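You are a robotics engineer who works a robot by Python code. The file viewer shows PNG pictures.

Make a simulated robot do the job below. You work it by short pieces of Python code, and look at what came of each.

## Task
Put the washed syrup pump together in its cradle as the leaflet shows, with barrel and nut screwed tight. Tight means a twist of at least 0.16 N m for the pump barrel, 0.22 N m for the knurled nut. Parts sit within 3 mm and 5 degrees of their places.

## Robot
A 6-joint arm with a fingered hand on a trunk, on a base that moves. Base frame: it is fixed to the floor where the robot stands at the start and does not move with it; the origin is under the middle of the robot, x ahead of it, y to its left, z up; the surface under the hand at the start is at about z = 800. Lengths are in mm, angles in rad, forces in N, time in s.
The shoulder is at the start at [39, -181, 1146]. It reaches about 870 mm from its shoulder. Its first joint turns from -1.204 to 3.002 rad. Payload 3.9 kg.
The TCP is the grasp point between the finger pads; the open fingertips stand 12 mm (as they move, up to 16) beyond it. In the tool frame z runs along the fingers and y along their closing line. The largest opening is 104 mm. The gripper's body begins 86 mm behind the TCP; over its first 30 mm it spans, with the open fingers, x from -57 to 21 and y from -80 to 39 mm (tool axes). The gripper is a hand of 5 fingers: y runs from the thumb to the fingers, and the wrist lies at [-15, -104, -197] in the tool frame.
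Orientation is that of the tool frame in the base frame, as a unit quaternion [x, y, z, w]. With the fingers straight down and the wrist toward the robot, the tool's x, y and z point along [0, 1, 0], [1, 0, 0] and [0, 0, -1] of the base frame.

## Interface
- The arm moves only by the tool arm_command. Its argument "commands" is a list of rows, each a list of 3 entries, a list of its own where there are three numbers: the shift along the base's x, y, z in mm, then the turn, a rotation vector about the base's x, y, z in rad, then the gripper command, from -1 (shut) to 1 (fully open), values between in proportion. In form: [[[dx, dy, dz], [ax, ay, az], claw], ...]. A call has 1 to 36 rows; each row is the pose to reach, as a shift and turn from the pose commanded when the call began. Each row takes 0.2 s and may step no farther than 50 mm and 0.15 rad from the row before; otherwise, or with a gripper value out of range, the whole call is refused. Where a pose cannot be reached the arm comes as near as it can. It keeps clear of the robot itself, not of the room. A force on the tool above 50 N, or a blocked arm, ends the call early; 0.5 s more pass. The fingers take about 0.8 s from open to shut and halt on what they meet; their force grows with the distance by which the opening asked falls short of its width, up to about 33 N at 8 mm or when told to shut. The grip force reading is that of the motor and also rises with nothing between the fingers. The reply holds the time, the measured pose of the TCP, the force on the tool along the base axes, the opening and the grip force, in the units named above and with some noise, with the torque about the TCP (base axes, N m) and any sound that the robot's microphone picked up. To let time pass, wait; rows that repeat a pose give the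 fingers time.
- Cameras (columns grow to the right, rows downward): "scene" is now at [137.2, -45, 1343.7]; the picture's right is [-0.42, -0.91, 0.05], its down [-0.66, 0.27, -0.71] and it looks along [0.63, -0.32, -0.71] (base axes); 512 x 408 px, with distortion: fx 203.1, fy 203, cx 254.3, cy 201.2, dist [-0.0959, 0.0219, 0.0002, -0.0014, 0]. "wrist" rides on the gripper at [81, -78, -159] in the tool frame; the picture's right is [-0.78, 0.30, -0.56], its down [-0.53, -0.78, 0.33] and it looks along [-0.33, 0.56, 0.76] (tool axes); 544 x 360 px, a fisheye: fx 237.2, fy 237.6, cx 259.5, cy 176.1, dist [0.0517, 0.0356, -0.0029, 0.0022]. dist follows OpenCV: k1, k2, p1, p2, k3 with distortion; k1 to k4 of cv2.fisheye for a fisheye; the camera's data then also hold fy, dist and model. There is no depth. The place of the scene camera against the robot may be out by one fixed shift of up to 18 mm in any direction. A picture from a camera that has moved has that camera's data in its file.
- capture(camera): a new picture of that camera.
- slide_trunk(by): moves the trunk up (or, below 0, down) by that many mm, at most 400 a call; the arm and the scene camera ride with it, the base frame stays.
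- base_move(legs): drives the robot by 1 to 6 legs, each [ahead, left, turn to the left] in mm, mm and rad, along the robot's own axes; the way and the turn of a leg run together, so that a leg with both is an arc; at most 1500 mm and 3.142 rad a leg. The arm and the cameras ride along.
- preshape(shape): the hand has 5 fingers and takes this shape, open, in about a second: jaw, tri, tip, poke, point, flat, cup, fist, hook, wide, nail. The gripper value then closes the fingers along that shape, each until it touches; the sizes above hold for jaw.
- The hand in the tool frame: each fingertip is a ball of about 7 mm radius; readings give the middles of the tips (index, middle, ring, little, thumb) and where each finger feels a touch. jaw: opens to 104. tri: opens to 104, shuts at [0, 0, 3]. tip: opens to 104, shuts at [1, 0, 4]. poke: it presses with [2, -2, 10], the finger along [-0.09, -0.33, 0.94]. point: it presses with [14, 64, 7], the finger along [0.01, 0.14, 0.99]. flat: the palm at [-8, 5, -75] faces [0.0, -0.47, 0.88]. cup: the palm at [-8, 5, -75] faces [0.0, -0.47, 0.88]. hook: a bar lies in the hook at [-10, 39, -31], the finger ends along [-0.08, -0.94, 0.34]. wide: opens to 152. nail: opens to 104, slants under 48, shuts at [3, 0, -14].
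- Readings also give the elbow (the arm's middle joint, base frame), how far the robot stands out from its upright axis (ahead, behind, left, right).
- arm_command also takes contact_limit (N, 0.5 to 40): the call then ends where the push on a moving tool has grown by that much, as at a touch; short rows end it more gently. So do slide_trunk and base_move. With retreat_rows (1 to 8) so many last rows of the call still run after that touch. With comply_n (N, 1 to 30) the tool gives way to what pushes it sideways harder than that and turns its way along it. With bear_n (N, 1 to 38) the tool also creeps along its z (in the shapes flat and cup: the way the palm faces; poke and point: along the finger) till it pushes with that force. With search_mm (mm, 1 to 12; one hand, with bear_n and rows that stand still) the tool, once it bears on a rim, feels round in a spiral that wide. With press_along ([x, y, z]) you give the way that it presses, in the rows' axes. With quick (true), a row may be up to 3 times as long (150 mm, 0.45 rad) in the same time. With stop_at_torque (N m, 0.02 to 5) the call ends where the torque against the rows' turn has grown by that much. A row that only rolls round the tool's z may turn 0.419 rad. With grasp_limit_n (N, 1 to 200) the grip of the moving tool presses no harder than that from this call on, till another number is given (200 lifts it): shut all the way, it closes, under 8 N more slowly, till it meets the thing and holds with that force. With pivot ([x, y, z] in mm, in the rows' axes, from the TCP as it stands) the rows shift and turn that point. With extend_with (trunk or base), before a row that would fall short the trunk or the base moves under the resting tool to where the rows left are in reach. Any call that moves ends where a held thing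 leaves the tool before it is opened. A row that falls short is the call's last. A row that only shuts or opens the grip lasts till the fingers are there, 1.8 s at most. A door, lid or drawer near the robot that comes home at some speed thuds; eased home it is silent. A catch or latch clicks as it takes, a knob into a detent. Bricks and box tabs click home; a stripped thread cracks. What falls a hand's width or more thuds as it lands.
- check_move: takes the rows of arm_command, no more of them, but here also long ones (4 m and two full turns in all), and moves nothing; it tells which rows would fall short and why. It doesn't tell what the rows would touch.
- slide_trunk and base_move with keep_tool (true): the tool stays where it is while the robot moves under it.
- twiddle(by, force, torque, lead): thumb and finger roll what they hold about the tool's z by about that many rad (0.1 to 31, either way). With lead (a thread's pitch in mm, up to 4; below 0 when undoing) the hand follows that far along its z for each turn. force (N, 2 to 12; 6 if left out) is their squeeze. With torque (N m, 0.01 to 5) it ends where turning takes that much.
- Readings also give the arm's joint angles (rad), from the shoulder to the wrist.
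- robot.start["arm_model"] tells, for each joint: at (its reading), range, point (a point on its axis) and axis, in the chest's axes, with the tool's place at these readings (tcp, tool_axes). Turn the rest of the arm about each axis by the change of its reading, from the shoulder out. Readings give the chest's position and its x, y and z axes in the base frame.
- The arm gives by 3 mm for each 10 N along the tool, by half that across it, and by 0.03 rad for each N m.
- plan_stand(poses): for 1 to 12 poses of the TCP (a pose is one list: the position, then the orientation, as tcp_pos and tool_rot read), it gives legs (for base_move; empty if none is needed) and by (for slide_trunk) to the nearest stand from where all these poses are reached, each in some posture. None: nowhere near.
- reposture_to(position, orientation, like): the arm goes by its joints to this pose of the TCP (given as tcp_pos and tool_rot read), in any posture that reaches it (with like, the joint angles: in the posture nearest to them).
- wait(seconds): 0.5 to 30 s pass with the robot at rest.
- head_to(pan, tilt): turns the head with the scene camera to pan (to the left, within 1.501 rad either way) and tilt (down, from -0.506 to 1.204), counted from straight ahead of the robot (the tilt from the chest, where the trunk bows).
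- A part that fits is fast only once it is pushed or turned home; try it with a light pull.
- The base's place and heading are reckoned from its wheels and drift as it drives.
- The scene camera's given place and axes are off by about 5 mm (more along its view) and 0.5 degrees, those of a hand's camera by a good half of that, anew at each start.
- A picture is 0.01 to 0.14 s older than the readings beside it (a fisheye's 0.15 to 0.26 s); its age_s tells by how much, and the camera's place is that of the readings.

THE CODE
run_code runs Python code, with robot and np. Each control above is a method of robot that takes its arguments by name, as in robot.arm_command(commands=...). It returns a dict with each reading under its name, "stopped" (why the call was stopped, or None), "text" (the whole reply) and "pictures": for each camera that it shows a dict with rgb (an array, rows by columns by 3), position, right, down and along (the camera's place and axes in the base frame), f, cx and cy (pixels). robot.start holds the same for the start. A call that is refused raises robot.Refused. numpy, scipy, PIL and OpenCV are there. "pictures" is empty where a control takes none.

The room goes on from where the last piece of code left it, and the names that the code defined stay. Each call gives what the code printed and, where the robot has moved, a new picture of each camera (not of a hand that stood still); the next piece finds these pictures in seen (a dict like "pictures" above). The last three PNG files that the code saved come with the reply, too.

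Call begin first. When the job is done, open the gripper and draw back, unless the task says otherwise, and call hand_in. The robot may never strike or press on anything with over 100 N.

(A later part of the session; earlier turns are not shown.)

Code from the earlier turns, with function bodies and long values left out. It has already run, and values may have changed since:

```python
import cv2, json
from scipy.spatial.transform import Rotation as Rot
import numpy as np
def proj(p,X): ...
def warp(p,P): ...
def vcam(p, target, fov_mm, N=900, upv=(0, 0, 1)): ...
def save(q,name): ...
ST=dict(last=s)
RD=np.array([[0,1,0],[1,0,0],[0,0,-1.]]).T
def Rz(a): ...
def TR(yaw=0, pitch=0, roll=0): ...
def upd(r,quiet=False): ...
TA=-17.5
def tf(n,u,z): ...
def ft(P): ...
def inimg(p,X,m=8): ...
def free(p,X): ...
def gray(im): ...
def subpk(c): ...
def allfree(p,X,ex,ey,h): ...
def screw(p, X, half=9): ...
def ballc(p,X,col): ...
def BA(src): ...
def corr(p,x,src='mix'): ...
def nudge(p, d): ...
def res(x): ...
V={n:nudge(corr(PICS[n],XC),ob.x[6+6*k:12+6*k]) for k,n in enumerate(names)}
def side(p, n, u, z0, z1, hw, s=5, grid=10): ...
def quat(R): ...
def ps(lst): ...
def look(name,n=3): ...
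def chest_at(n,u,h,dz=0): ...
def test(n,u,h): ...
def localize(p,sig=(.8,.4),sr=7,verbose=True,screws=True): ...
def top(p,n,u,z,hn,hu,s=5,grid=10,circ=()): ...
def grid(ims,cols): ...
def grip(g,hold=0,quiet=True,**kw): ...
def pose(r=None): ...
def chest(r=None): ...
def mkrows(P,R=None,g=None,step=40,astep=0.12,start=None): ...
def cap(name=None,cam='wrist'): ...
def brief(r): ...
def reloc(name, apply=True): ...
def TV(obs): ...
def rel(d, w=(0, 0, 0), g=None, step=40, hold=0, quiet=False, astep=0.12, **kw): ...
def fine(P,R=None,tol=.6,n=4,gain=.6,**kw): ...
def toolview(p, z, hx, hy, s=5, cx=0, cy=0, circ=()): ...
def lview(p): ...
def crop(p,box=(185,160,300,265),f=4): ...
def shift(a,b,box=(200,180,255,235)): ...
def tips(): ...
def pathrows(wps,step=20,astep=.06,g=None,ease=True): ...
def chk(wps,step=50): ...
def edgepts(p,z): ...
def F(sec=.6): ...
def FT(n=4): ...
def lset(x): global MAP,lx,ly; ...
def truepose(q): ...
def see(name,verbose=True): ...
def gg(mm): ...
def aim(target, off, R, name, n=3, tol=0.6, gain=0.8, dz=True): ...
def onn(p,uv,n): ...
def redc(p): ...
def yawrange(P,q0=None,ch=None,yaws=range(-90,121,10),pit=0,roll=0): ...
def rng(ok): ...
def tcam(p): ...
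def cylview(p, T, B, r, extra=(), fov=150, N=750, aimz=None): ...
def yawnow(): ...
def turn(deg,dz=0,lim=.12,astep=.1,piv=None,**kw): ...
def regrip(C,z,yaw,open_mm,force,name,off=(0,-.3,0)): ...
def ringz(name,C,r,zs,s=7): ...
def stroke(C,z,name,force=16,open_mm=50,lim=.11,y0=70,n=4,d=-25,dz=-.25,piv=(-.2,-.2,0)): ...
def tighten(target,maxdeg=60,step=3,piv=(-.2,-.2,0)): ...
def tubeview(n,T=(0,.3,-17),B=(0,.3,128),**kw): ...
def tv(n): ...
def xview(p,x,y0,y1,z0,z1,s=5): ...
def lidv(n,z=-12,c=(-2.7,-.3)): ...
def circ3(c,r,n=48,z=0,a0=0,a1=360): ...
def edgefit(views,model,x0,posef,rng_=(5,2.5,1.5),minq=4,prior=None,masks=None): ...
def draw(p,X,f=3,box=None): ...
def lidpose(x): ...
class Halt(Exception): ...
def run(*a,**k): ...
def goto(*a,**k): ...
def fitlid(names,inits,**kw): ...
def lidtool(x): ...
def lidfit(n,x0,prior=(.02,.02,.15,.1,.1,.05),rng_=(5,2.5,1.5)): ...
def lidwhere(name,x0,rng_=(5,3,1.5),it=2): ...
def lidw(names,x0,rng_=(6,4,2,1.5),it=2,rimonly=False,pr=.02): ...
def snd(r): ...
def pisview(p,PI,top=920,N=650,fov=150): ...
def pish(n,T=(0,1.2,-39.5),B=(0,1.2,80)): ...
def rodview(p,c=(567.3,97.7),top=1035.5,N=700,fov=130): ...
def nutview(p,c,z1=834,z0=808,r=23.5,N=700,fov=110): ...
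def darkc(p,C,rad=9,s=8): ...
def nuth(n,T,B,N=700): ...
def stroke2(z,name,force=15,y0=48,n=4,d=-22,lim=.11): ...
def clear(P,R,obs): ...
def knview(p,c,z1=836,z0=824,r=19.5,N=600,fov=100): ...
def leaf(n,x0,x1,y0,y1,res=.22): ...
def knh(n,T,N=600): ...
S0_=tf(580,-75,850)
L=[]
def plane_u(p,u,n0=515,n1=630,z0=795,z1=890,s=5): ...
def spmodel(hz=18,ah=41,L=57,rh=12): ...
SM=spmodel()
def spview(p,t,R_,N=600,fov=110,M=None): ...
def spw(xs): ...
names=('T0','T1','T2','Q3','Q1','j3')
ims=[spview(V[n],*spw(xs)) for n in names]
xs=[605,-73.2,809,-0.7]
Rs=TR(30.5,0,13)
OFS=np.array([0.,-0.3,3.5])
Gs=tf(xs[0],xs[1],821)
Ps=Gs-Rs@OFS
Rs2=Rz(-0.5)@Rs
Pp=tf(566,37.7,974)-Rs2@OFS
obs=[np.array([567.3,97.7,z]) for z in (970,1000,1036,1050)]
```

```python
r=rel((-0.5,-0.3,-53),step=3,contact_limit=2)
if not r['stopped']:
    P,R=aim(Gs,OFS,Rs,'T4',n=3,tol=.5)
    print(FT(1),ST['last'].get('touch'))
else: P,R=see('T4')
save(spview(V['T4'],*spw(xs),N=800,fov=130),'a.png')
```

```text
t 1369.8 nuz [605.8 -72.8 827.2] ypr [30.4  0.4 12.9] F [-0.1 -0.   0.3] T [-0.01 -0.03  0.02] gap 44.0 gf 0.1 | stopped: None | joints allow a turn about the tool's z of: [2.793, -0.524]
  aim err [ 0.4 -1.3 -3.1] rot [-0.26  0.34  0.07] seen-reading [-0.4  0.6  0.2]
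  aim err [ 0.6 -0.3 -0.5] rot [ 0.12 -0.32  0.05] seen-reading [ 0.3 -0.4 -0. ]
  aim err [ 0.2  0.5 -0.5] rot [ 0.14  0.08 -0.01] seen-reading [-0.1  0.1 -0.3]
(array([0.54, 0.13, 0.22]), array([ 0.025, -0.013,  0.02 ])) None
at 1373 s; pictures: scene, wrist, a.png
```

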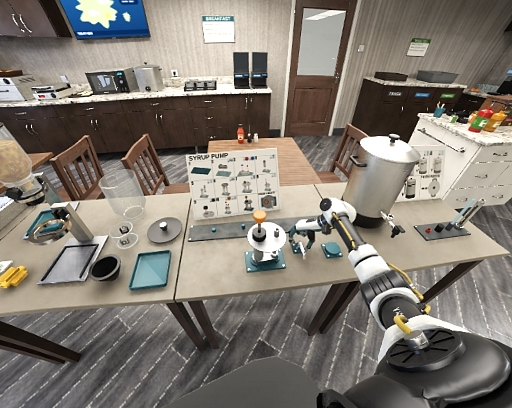

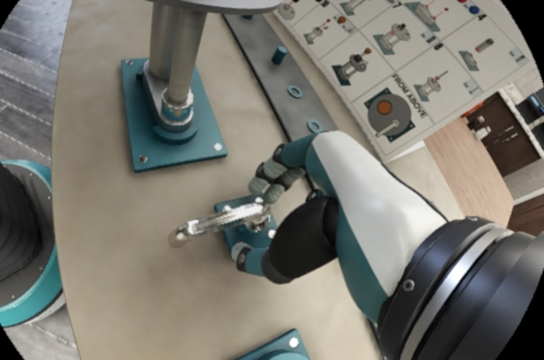

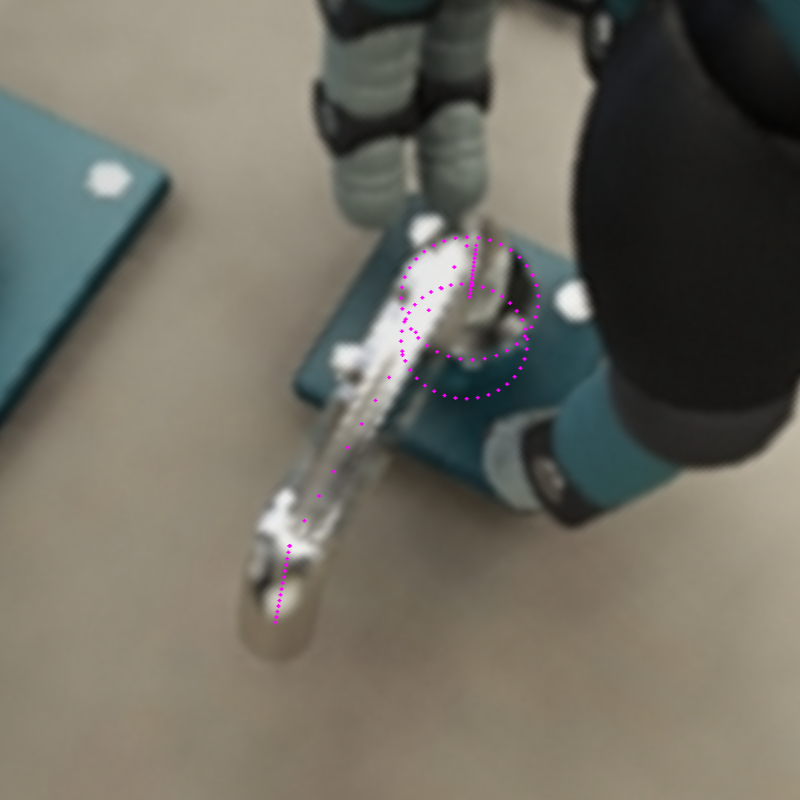

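```python
r=rel((0.1,0.3,-1),hold=1,quiet=True)
r=grip(gg(30),hold=1,grasp_limit_n=4)
r=grip(gg(10),hold=5,grasp_limit_n=4); tips(); print(r.get('touch'))
r=grip(gg(10),hold=8,grasp_limit_n=12); tips(); print(r.get('touch'),FT(1))
P,R=see('T5')
tw,Rw=spw(xs); tS=R.T@(tw-P); RS=R.T@Rw; print(tS)
r=rel((0,0,6),step=2,hold=1); tips(); print(FT(2))
P,R=see('T6')
save(np.hstack([spview(tcam(V[n]),tS,RS,N=800,fov=130) for n in ('T5','T6')]),'a.png')
```

```text
tips [ 8.2 16.2  4.5] [-7.3 16.2  4.3] [  0.7 -18.5   3.7] gap 19.6 gf 3.1
[[4.6, 11.7, 2.8], [-6.2, 11.0, 5.5], None, None, [1.1, -10.4, 2.4]]
   tips [ 8.8 14.1  4.7] [-9.1 16.5  3.8] [  1.2 -16.7   2.7] gap 18.2 gf 11.9
[[6.0, 10.5, 3.5], [-7.0, 12.1, 5.5], None, None, [0.8, -11.1, 2.1]] (array([1.17, 0.21, 0.07]), array([ 0.019, -0.026, -0.02 ]))
loc: leaflet 56 screws 2 shift(n,u,z) [-0.4  0.4  0.2] rot deg [-0.01  0.06 -0.02] rms 0.08
  seen tcp [605.9 -73.9 823.3] ypr [30.48 -0.04 12.82] minus reading [ 0.1 -0.   0.5]
[-2.057 -0.105 14.204]
t 1380.7 nuz [606.3 -74.2 829.3] ypr [30.4  0.1 12.6] F [ 0.7  1.2 -0.5] T [0.01 0.   0.03] gap 17.8 gf 12.1 | stopped: None | touch: [[6.6, 10.9, 3.0], [-7.0, 11.9, 5.3], -, -, [0.7, -9.9, 2.1]] ; joints allow a turn about the tool's z of: [2.793, -0.524]
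   tips [ 8.8 14.1  4.7] [-9.1 16.5  3.8] [  1.2 -16.7   2.7] gap 17.8 gf 12.1
(array([ 1.02,  1.94, -0.66]), array([ 0.025, -0.013,  0.01 ]))
loc: leaflet 60 screws 2 shift(n,u,z) [-0.3  0.3  0.3] rot deg [ 0.06  0.05 -0.05] rms 0.08
  seen tcp [605.6 -73.9 828.9] ypr [30.47  0.02 12.82] minus reading [-0.6  0.2 -0.2]
at 1382 s; pictures: scene, wrist, a.png
```

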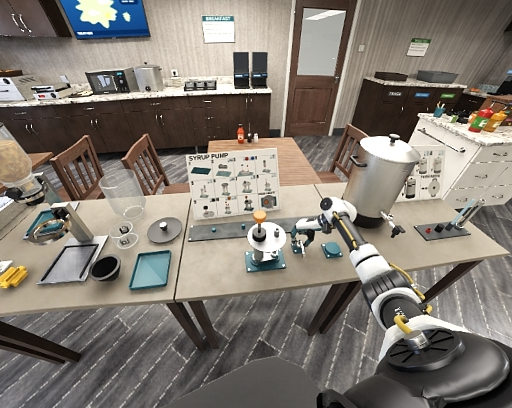

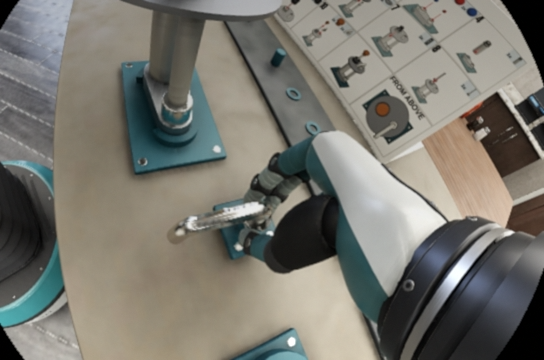

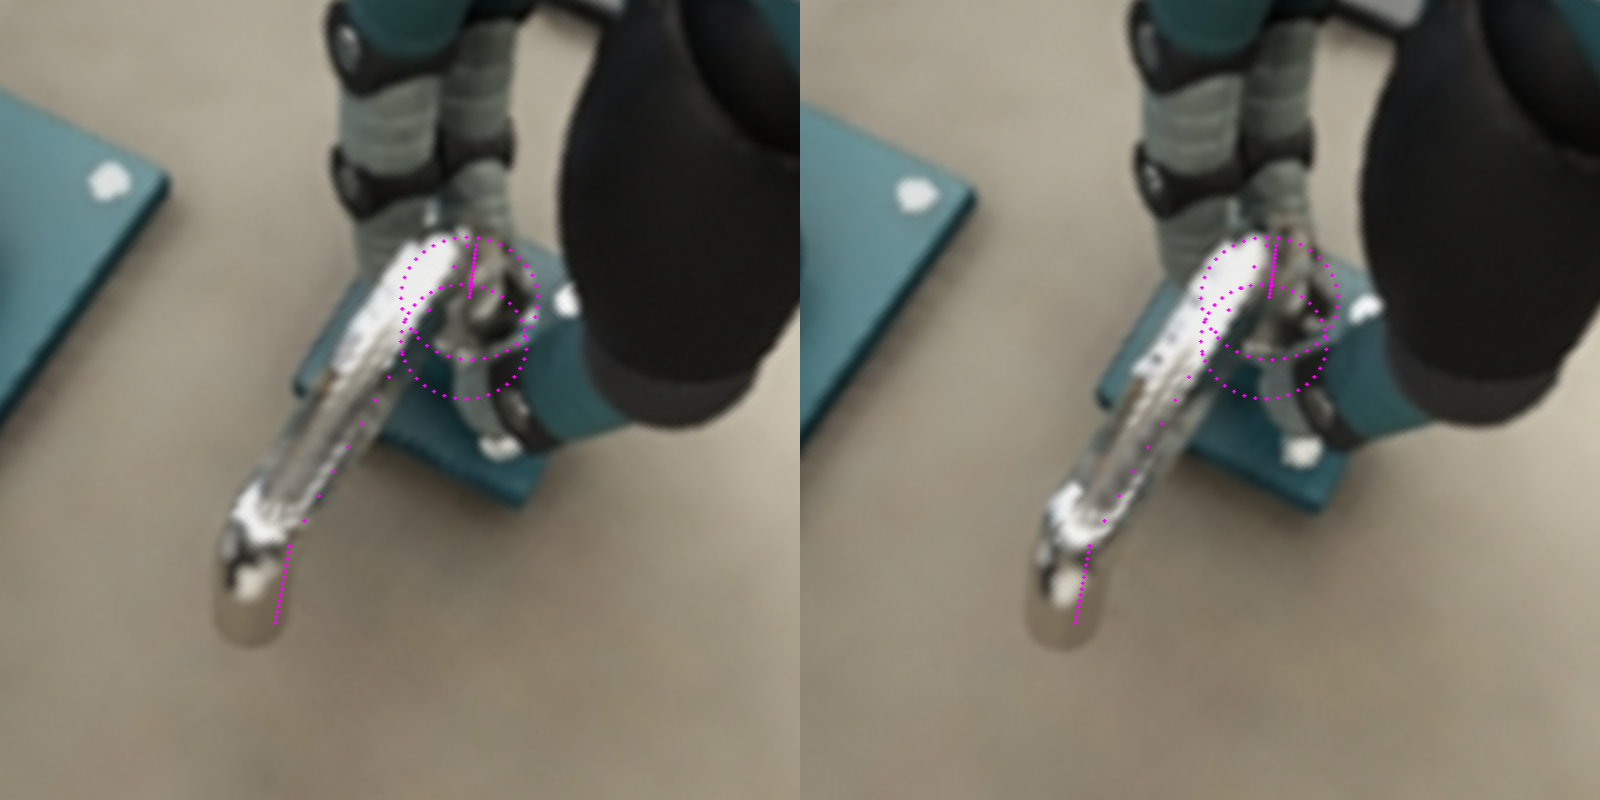

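```python
r=rel((0.3,0.6,5),step=2,hold=1); print(FT(1))
r=rel((0,0,25),step=3,hold=1); tips(); print(FT(2))
r=rel((0,0,25),step=8,hold=1)
P,R=see('T7')
save(np.hstack([spview(tcam(V['T7']),tS,RS,N=900,fov=110),vcam(tcam(V['T7']),tS+RS@[-25,0,24],110,900,upv=RS[:,2])['rgb']]),'a.png')
```

```text
t 1383.5 nuz [606.1 -74.1 833.8] ypr [30.4  0.  12.7] F [-0.4 -0.2  0.2] T [-0.01  0.01 -0.01] gap 17.3 gf 11.0 | stopped: None | touch: [[5.8, 10.6, 3.0], [-6.9, 11.3, 6.1], -, -, [1.1, -10.9, 2.1]] ; joints allow a turn about the tool's z of: [2.793, -0.524]
(array([-0.15,  0.02,  0.01]), array([-0.01 , -0.003,  0.   ]))
t 1386.2 nuz [606.3 -72.7 860.1] ypr [30.4  0.  12.7] F [-0.5 -0.3 -0.8] T [ 0.01 -0.02 -0.02] gap 17.2 gf 12.0 | stopped: None | touch: [[5.7, 10.3, 3.6], [-7.3, 11.2, 6.0], -, -, [0.8, -11.4, 1.8]] ; joints allow a turn about the tool's z of: [2.967, -0.524]
   tips [ 8.  14.9  4.6] [-9.1 16.5  3.8] [ -0.3 -15.2   2.9] gap 17.2 gf 12.0
(array([ 0.1 ,  0.05, -0.34]), array([ 0.007, -0.024,  0.02 ]))
t 1388.4 nuz [605.9 -73.5 883.8] ypr [30.4  0.  12.7] F [ 0.6 -0.2 -0.5] T [-0.03 -0.01  0.  ] gap 17.3 gf 12.0 | stopped: None | touch: [[5.8, 10.8, 3.6], [-7.2, 11.0, 5.9], -, -, [1.1, -11.2, 1.9]] ; joints allow a turn about the tool's z of: [2.618, -0.698]
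loc: leaflet 92 screws 2 shift(n,u,z) [ 0.1  1.3 -0.5] rot deg [ 0.01  0.05 -0.1 ] rms 0.1
  seen tcp [606.4 -72.8 883.9] ypr [30.43  0.02 12.74] minus reading [0.4 0.6 0.2]
at 1389 s; pictures: scene, wrist, a.png
```

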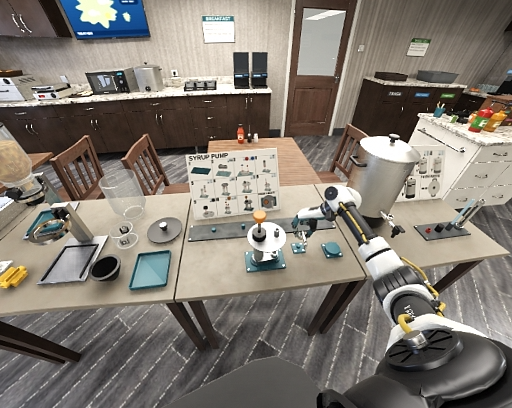

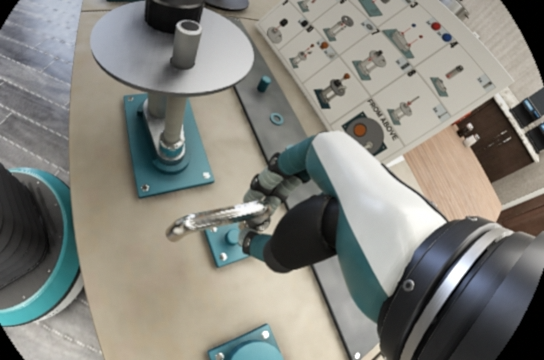

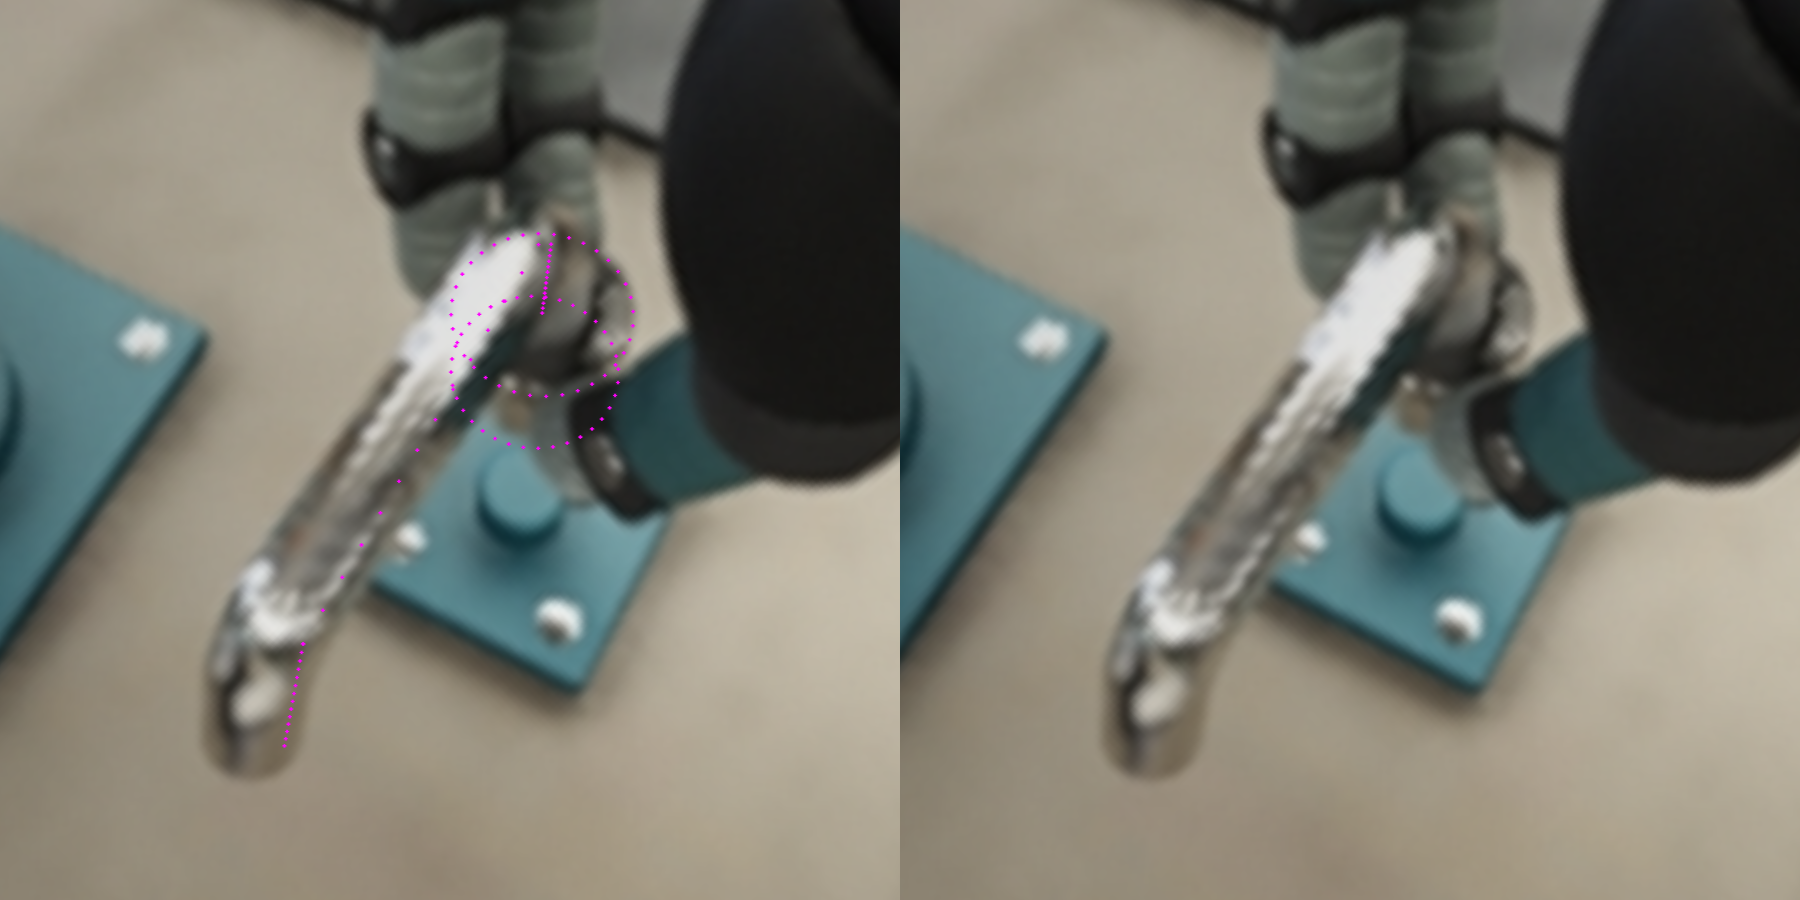

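```python
RS2=RS@Rz(-3.6); tS2=tS+RS@np.array([0.2,0.3,0])
a=spview(tcam(V['T7']),tS2,RS2,N=800,fov=110); save(a,'a.png')
Rt=Rz(TA-1.2)@RS2.T
print(Rot.from_matrix(Rt@RD.T).as_euler('ZYX',degrees=True)*[1,-1,1])
Pp=tf(566,37.7,981)-Rt@tS2; print(ft(Pp))
wps=[(tf(600,-80,960),Rs),(tf(585,-70,1003),Rt),(Pp+tf(0,-35,3),Rt)]
print(chk(wps+[(Pp,Rt),(Pp-[0,0,25],Rt)]))
r=run(wps,step=16,astep=.05); tips()
P,R=see('T8')
save(spview(tcam(V['T8']),tS2,RS2,N=800,fov=110),'b.png')
```

```text
[33.579 -0.037 12.815]
[566.775  36.762 995.306]
every row is in reach
t 1392.7 nuz [ 566.3    2.3 1000.3] ypr [33.8  0.1 13.1] F [-0.5  0.3 -0.3] T [-0.01 -0.    0.01] gap 17.9 gf 12.0 | stopped: None | touch: [[5.5, 10.4, 3.1], [-5.9, 11.4, 6.2], -, -, [0.2, -11.6, 1.8]] ; joints allow a turn about the tool's z of: [1.222, -0.873]
   tips [ 7.5 15.3  3. ] [-8.  16.1  3.4] [ -0.7 -15.7   2.7] gap 17.9 gf 12.0
loc: leaflet 99 screws 2 shift(n,u,z) [-0.2  1.2 -0.5] rot deg [ 0.    0.06 -0.09] rms 0.09
  seen tcp [566.4   2.6 999.6] ypr [33.72  0.11 13.13] minus reading [ 0.1  0.4 -0.8]
at 1393 s; pictures: scene, wrist, a.png, b.png
```

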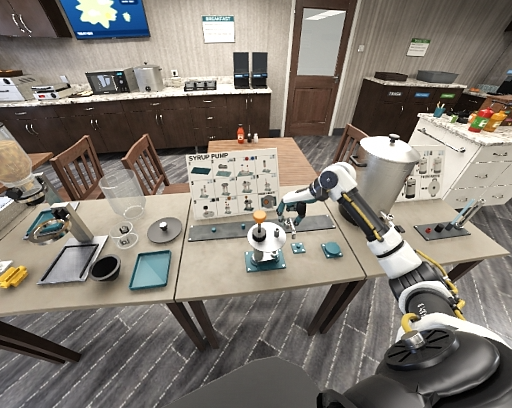

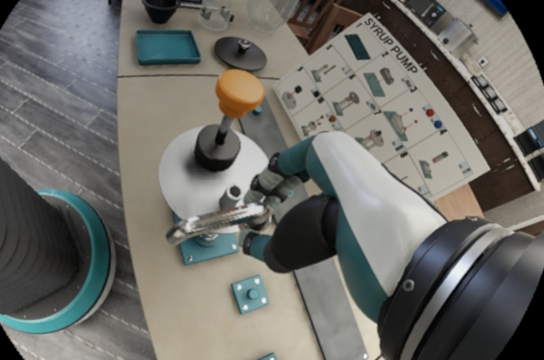

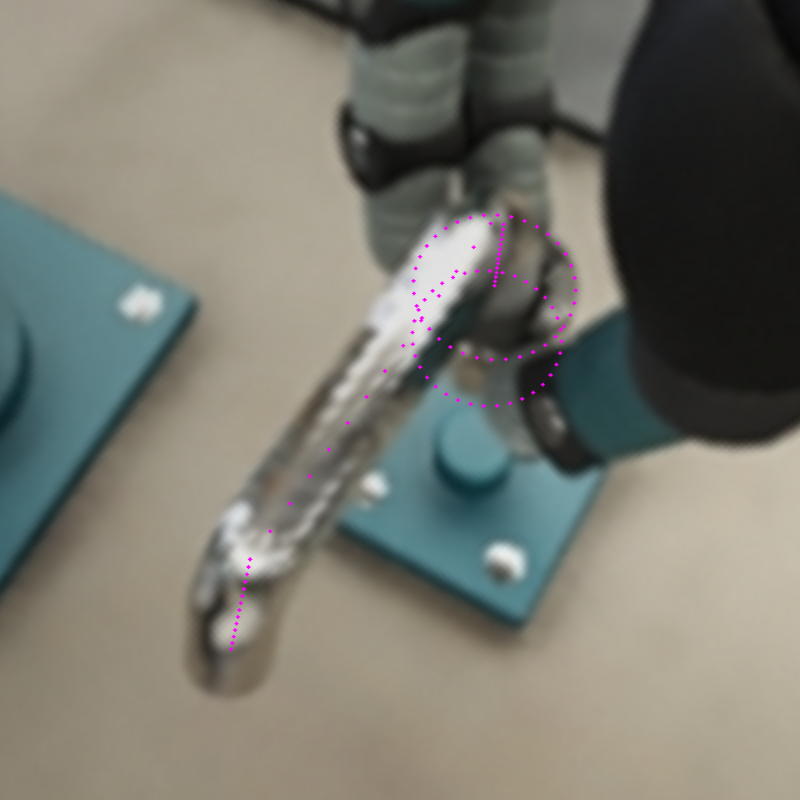

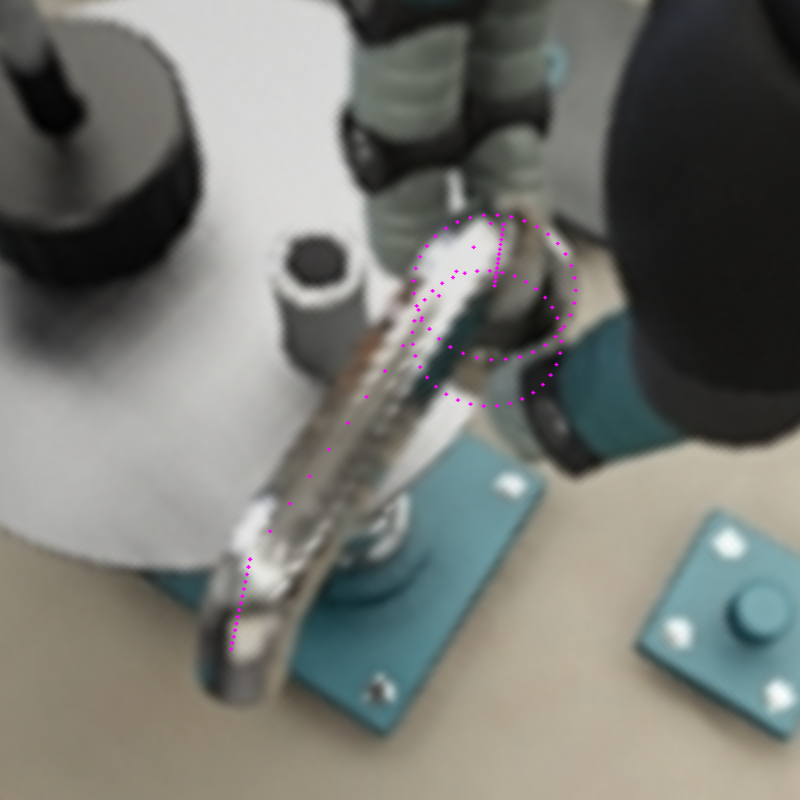

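```python
RS2=RS@Rz(-2.6); tS2=tS+RS@np.array([0.1,0.0,0])
Rt=Rz(TA-1.2)@RS2.T
Pp=tf(566,37.7,980)-Rt@tS2
r=run([(Pp+[0,0,1],Rt)],step=4,astep=.03,contact_limit=2.5)
assert not r['stopped']
P,R=aim(tf(566,37.7,978.5),tS2,Rt,'T9',n=3,tol=.45)
a=spview(tcam(V['T9']),tS2,RS2,N=800,fov=110)
b=cylview(V['T9'],tf(566,37.7,975),tf(566,37.7,946),8.25,fov=160,N=800)
save(np.hstack([a,b]),'a.png'); tips()
```

```text
t 1395.9 nuz [569.1  36.4 993.3] ypr [32.7 -0.3 13. ] F [-0.1  0.5  0.2] T [ 0.02  0.05 -0.02] gap 18.0 gf 11.9 | stopped: None | touch: [[6.6, 11.0, 1.9], [-7.3, 11.4, 6.1], -, -, [0.7, -11.1, 2.6]] ; joints allow a turn about the tool's z of: [1.396, -0.873]
  aim err [-1.6  1.3 -0.9] rot [ 0.01 -0.33 -0.21] seen-reading [-0.7 -0.7  0.1]
  aim err [ 0.1 -0.5  0.1] rot [0.06 0.13 0.37] seen-reading [ 0.5 -0.2 -0.2]
  aim err [ 0.2  0.2 -0.6] rot [ 0.03  0.08 -0.13] seen-reading [-0.5  1.4 -0.1]
   tips [ 8.5 14.7  4.4] [-9.  17.   4.5] [ -0.1 -14.6   2.4] gap 17.7 gf 11.7
at 1398 s; pictures: scene, wrist, a.png
```

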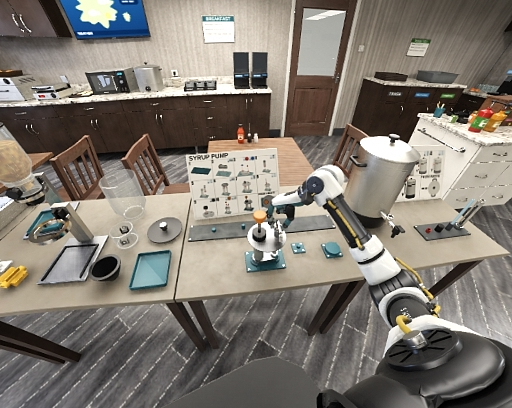

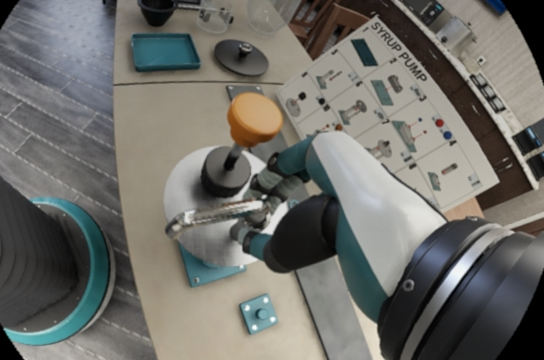

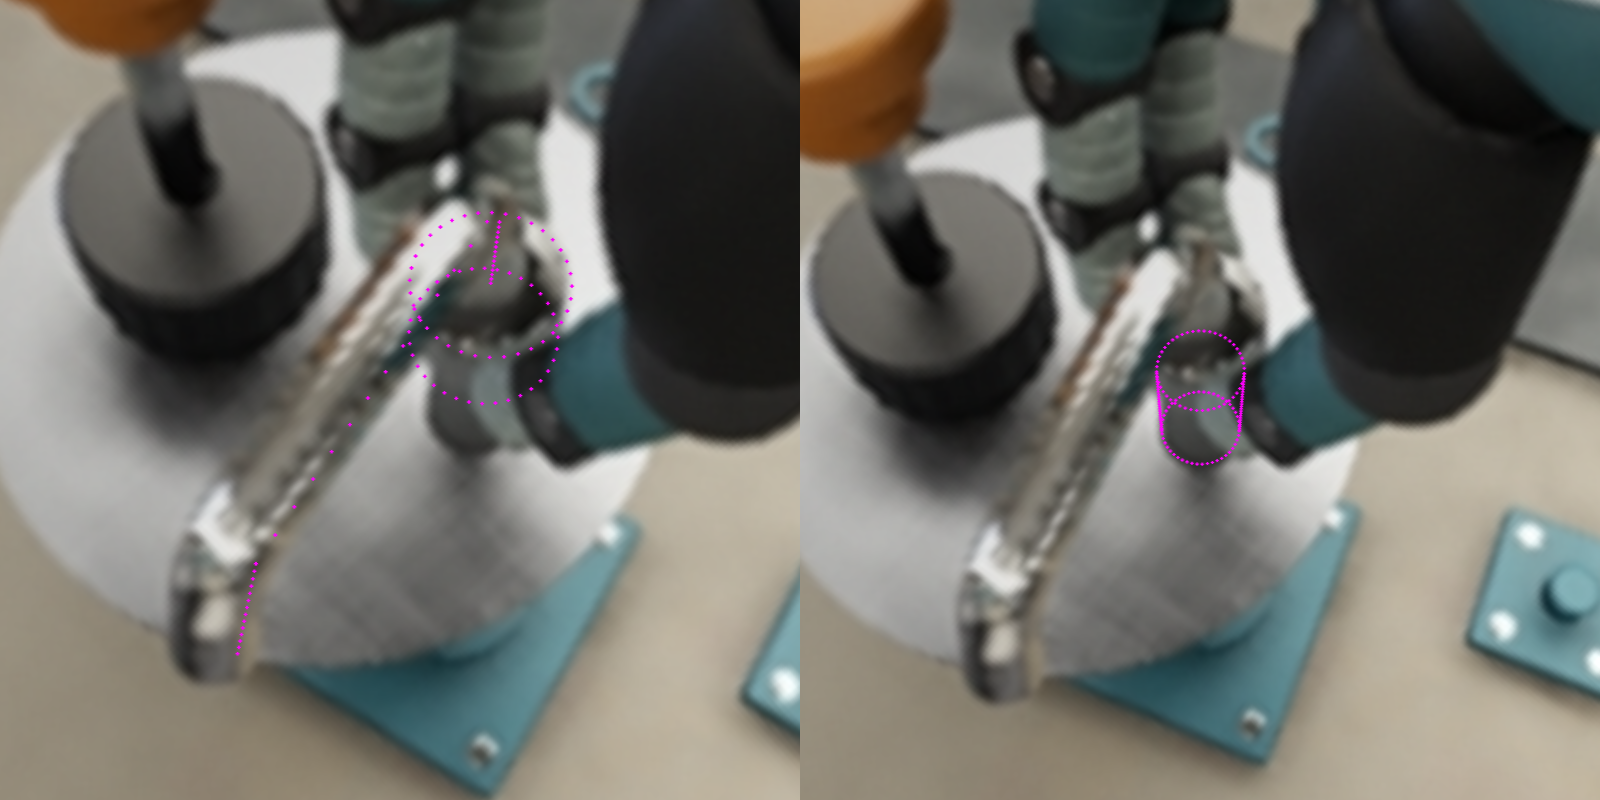

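```python
RS2=RS@Rz(-4.2); tS2=tS+np.array([0.3,1.7,0])
ims=[]
for n in ('T9','T10','T11'):
    if n!='T9': upd(robot.wait(seconds=1),True); see(n,False); tips(); print(ST['last'].get('touch'))
    ims.append(spview(tcam(V[n]),tS2,RS2,N=600,fov=100))
ims2=[spview(tcam(V[n]),tS,RS,N=600,fov=100) for n in ('T4',)]+[spview(tcam(V[n]),tS2,RS2,N=600,fov=100) for n in ('T7','T8')]
save(np.vstack([np.hstack(ims2),np.hstack(ims)]),'a.png')
```

```text
tips [ 8.5 14.7  4.4] [-9.  17.   4.5] [ -0.1 -14.6   2.4] gap 17.9 gf 12.0
[[5.9, 10.9, 3.4], [-7.1, 11.7, 5.0], None, None, [0.8, -10.3, 2.1]]
   tips [ 8.5 14.7  4.4] [-9.  17.   4.5] [ -0.9 -15.1   2. ] gap 17.9 gf 11.9
[[5.8, 11.2, 2.4], [-6.2, 12.3, 4.6], None, None, [-0.6, -9.7, 2.3]]
at 1401 s; pictures: scene, wrist, a.png
```

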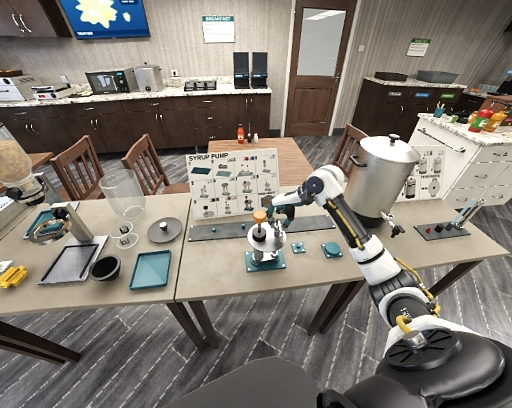

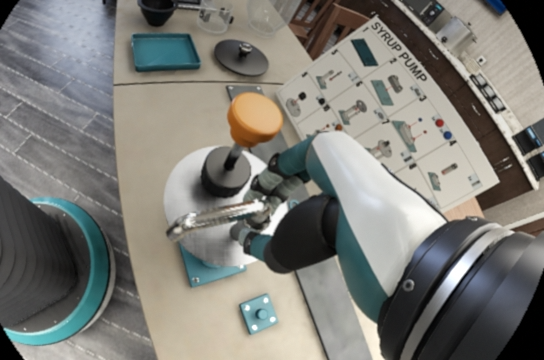

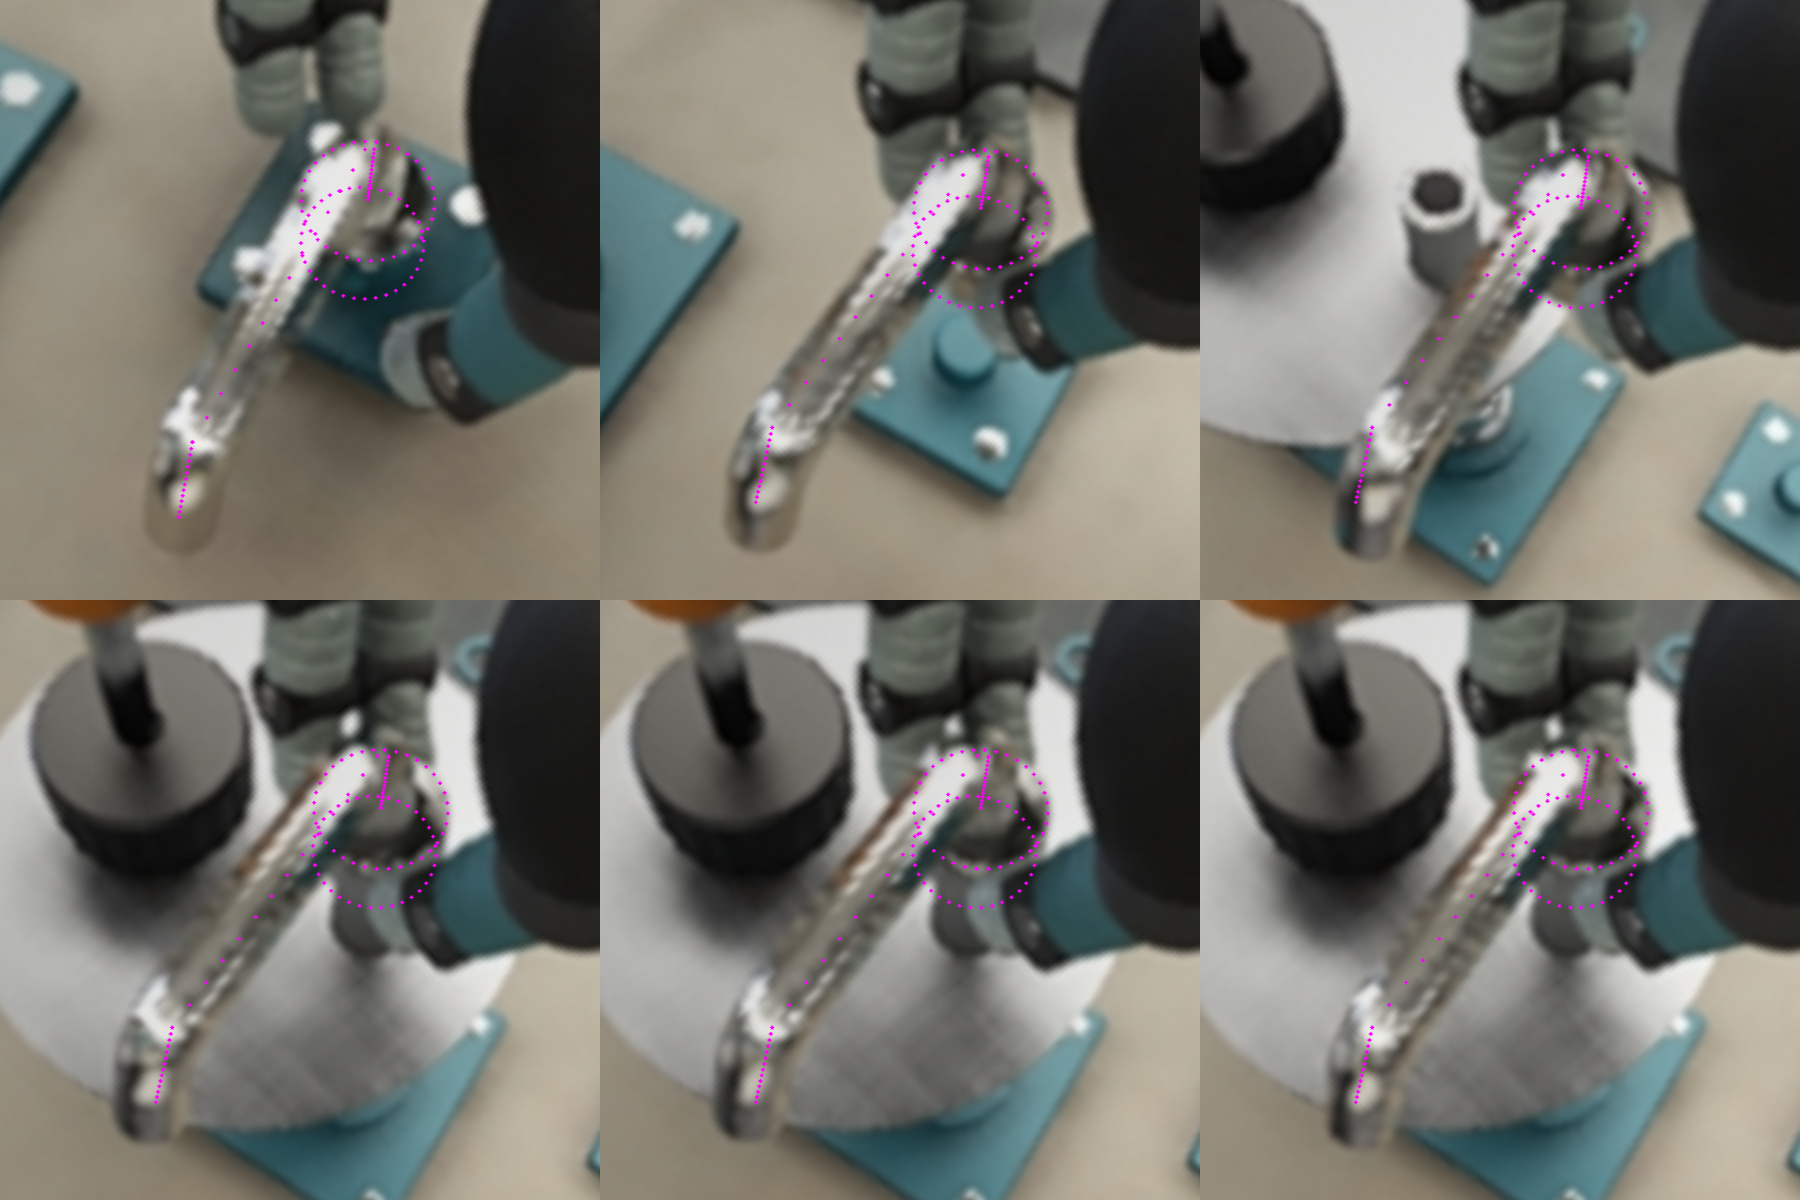

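```python
RS2=RS@Rz(-3.7); tS2=tS+np.array([0.2,1.0,0])
Rt=Rz(TA-1.2)@RS2.T
P,R=aim(tf(566,37.7,978),tS2,Rt,'T12',n=3,tol=.45)
a=spview(tcam(V['T12']),tS2,RS2,N=700,fov=110)
r=rel((0,0,-20),step=1,contact_limit=3); print(snd(r)); print(FT(2)); tips()
P,R=see('T13'); print('hub bottom',ft(P+R@tS2).round(1))
b=spview(V['T13'],*spw([566,37.7,ft(P+R@tS2)[2],-1.2]),N=700,fov=110)
save(np.hstack([a,b]),'a.png')
```

```text
aim err [-0.2 -0.7 -1. ] rot [0.02 0.08 0.95] seen-reading [-0.4  1.4 -0.1]
  aim err [-0.2 -1.  -0. ] rot [-0.04  0.09  0.46] seen-reading [ 1.2 -0.2 -0.1]
  aim err [-0.2 -0.1  0.7] rot [-0.09  0.06 -0.05] seen-reading [1.4 0.1 0. ]
t 1406.3 nuz [566.6  35.5 986.1] ypr [33.7  0.  12.9] F [ 0.4  1.9 -0.4] T [0.   0.   0.01] gap 18.0 gf 12.2 | stopped: stopped in row 10: the force on the tool changed by as much as was asked; the commanded pose now lies on the row's line, as far along as the tool got | touch: [[6.0, 11.0, 3.3], [-6.7, 11.7, 5.2], -, -, [-0.1, -10.2, 1.6]] ; joints allow a turn about the tool's z of: [1.396, -0.873] ; stopped in row 10: the force on the tool changed by as much as was asked; the commanded pose now lies on the row's line, as far along as the tool got
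[('stopped in row 10', "the force on the tool changed by as much as was asked; the commanded pose now lies on the row's line, as far along as the tool got")]
(array([ 0.16,  2.23, -1.25]), array([ 0.042, -0.034,  0.01 ]))
   tips [ 8.5 14.7  4.4] [-9.  17.   4.5] [  0.6 -15.8   1.6] gap 17.0 gf 12.2
loc: leaflet 97 screws 1 shift(n,u,z) [-0.2  0.6 -0.4] rot deg [-0.02  0.05 -0.04] rms 0.1
  seen tcp [566.3  36.1 986.1] ypr [33.76  0.06 12.92] minus reading [-0.5  0.6 -0.2]
hub bottom [565.8  37.7 971.8]
at 1408 s; pictures: scene, wrist, a.png
```

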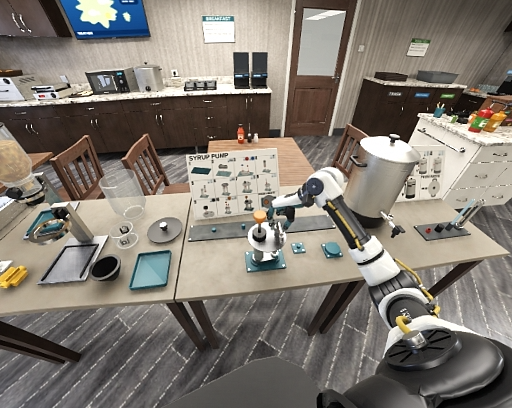

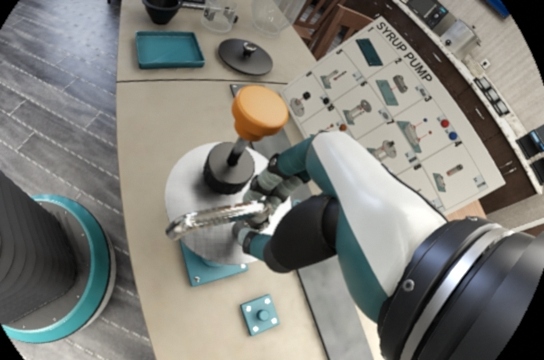

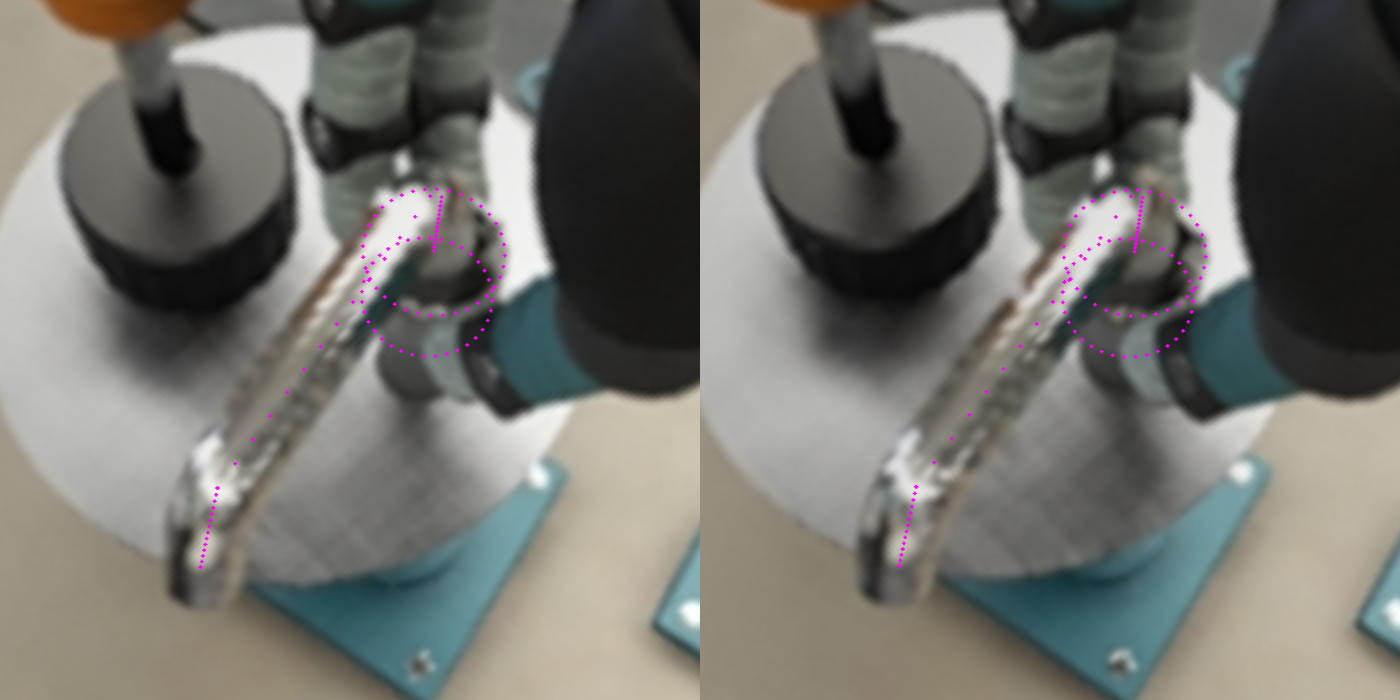

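```python
f,t=FT(1)
for k in range(12):
    sh_=np.clip(f[:2]*.3,-.8,.8)
    r=rel((sh_[0],sh_[1],-1.5),hold=1,quiet=True); s_=snd(r); f,t=FT(2); print(ft(pose()[0]).round(1),f,t,s_)
    if s_ or f[2]>6: break
P,R=see('T14'); print('hub bottom',ft(P+R@tS2).round(1))
a=spview(tcam(V['T14']),tS2,RS2,N=700,fov=110)
b=spview(V['T14'],*spw([566,37.7,ft(P+R@tS2)[2],-1.2]),N=700,fov=110)
save(np.hstack([a,b]),'a.png')
```

```text
[567.   37.2 985.7] [1.22 0.86 0.19] [ 0.019 -0.01   0.   ] []
[565.6  34.4 985.5] [0.51 2.17 0.08] [ 0.028 -0.023 -0.005] []
[566.4  37.3 980.8] [ 0.3   0.09 -0.26] [ 0.    0.   -0.03] []
[566.   36.7 981. ] [ 0.12  0.09 -0.54] [-0.019 -0.006  0.02 ] []
[566.5  36.9 978.1] [ 0.28  0.41 -0.16] [ 0.015 -0.032  0.005] []
[566.1  36.  977.8] [-0.22 -0.04 -0.31] [ 0.009 -0.013 -0.005] []
[566.1  36.  975.4] [ 0.13  0.75 -0.12] [ 0.012 -0.022  0.005] []
[565.9  36.1 976.2] [-0.31  0.05  1.16] [ 0.015  0.02  -0.015] []
[566.   36.5 976.4] [ 0.14 -0.14  3.83] [-0.023  0.024 -0.01 ] [('heard', 'snap')]
loc: leaflet 101 screws 1 shift(n,u,z) [ 1.5  1.1 -1.2] rot deg [ 0.04  0.03 -0.04] rms 0.09
  seen tcp [567.   37.4 974.5] ypr [33.74  0.09 12.82] minus reading [ 1.   0.9 -1.9]
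hub bottom [566.5  38.9 960.3]
at 1423 s; pictures: scene, wrist, a.png
```

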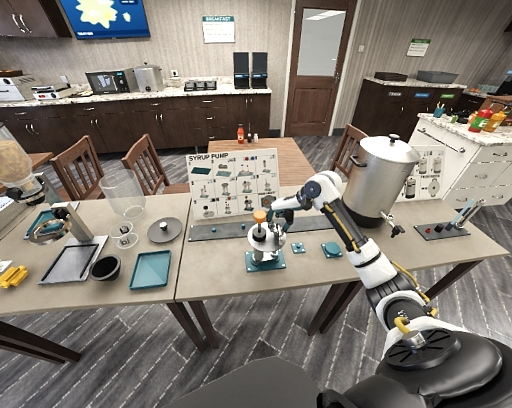

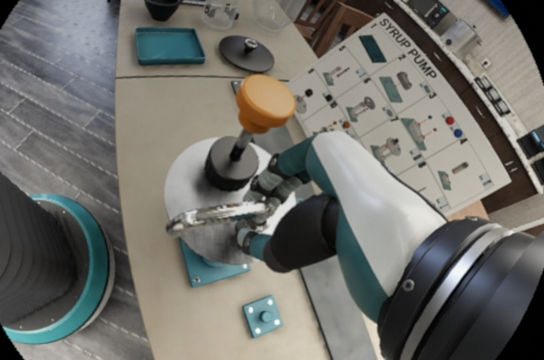

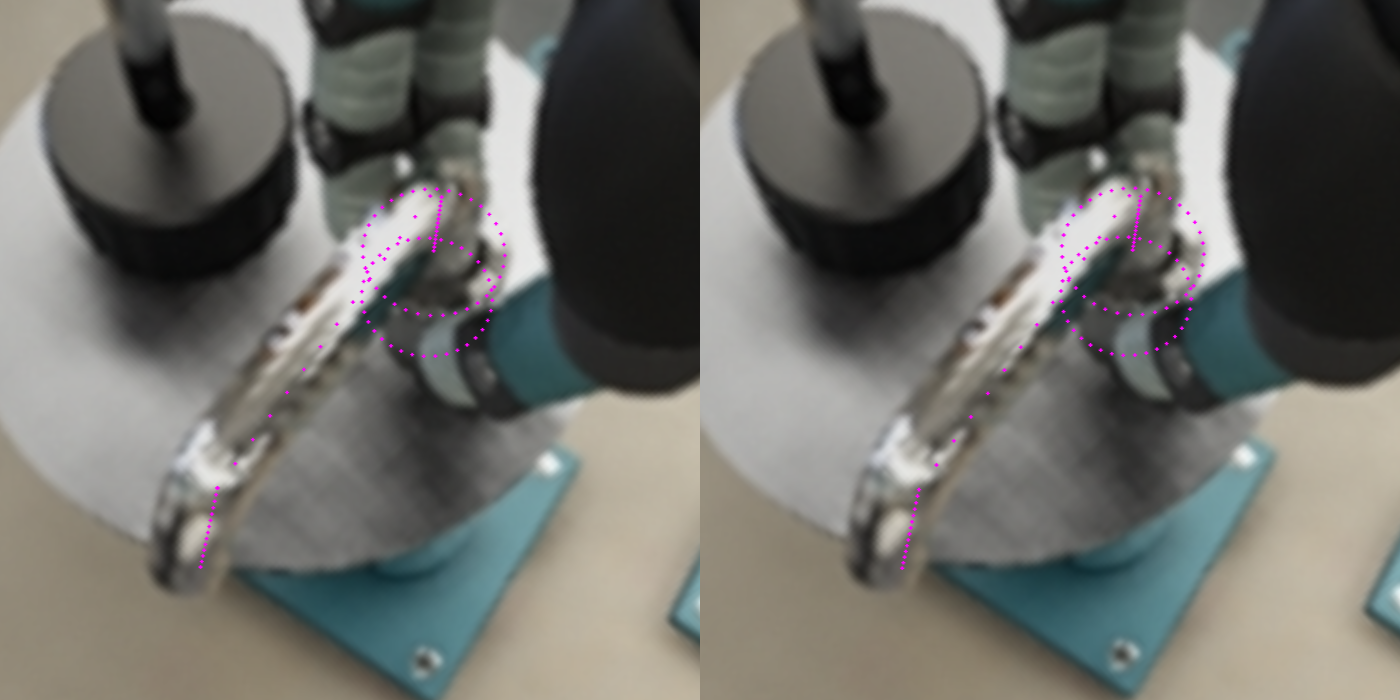

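```python
r=rel((0,0,1.5),hold=1,quiet=True); print(FT(2))
up_=0
for k in range(4):
    r=rel((0,0,.8),hold=1,quiet=True); up_+=.8; f,t=FT(2); print(ft(pose()[0]).round(1),f,snd(r))
    if f[2]<-2.0: break
r=rel((0,0,-up_),step=1,hold=1,quiet=True); print(FT(2))
r=grip(gg(40),hold=3); print(snd(r)); print(ST['last'].get('touch'))
P,R=see('T15')
r=rel((0,-1,30),step=4,contact_limit=2.5)
assert not r['stopped']
r=rel((10,-25,25),step=8,contact_limit=2.5)
assert not r['stopped']
r=run([(tf(600,-30,1050),TR(20))],step=15,astep=.07)
P,R=see('T16')
save(np.hstack([spview(V[n],*spw([566,37.7,961.5,-1.2]),N=800,fov=120) for n in ('T15','T16')]),'a.png')
```

```text
(array([ 0.18, -0.06,  2.4 ]), array([-0.006,  0.019, -0.05 ]))
[566.8  38.3 974.9] [-0.13 -0.54  0.24] []
[566.9  38.4 975. ] [-0.05 -0.24 -0.92] []
[566.7  37.1 975.6] [-0.45 -0.68 -3.1 ] []
(array([0.81, 1.02, 0.89]), array([-0.014, -0.004,  0.   ]))
[]
None
loc: leaflet 101 screws 1 shift(n,u,z) [ 1.1  0.9 -0.3] rot deg [ 0.04  0.   -0.01] rms 0.09
  seen tcp [566.9  37.3 974.2] ypr [33.77  0.05 12.87] minus reading [0.4 0.6 0. ]
t 1435.1 nuz [ 566.5   37.5 1004.1] ypr [33.7  0.  12.9] F [-0.2  1.1  0.1] T [-0.    0.01  0.01] gap 41.7 gf 0.0 | stopped: None | joints allow a turn about the tool's z of: [1.222, -0.873]
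t 1437.1 nuz [ 577.7   10.5 1029.6] ypr [33.7  0.  12.9] F [-0.8  0.4 -0.4] T [-0.   -0.02  0.01] gap 41.7 gf 0.1 | stopped: None | joints allow a turn about the tool's z of: [1.047, -0.698]
t 1438.9 nuz [ 598.7  -30.6 1049.5] ypr [20.   0.1 -0.1] F [-0.1 -0.6 -0.5] T [ 0.03 -0.01 -0.03] gap 41.7 gf 0.1 | stopped: None | joints allow a turn about the tool's z of: [1.571, -1.047]
loc: leaflet 111 screws 2 shift(n,u,z) [-0.2 -0.4 -0.1] rot deg [-0.05  0.03 -0.08] rms 0.08
  seen tcp [ 598.4  -30.3 1049.2] ypr [20.11 -0.04 -0.12] minus reading [-0.3  0.1 -0.4]
at 1439 s; pictures: scene, wrist, a.png
```

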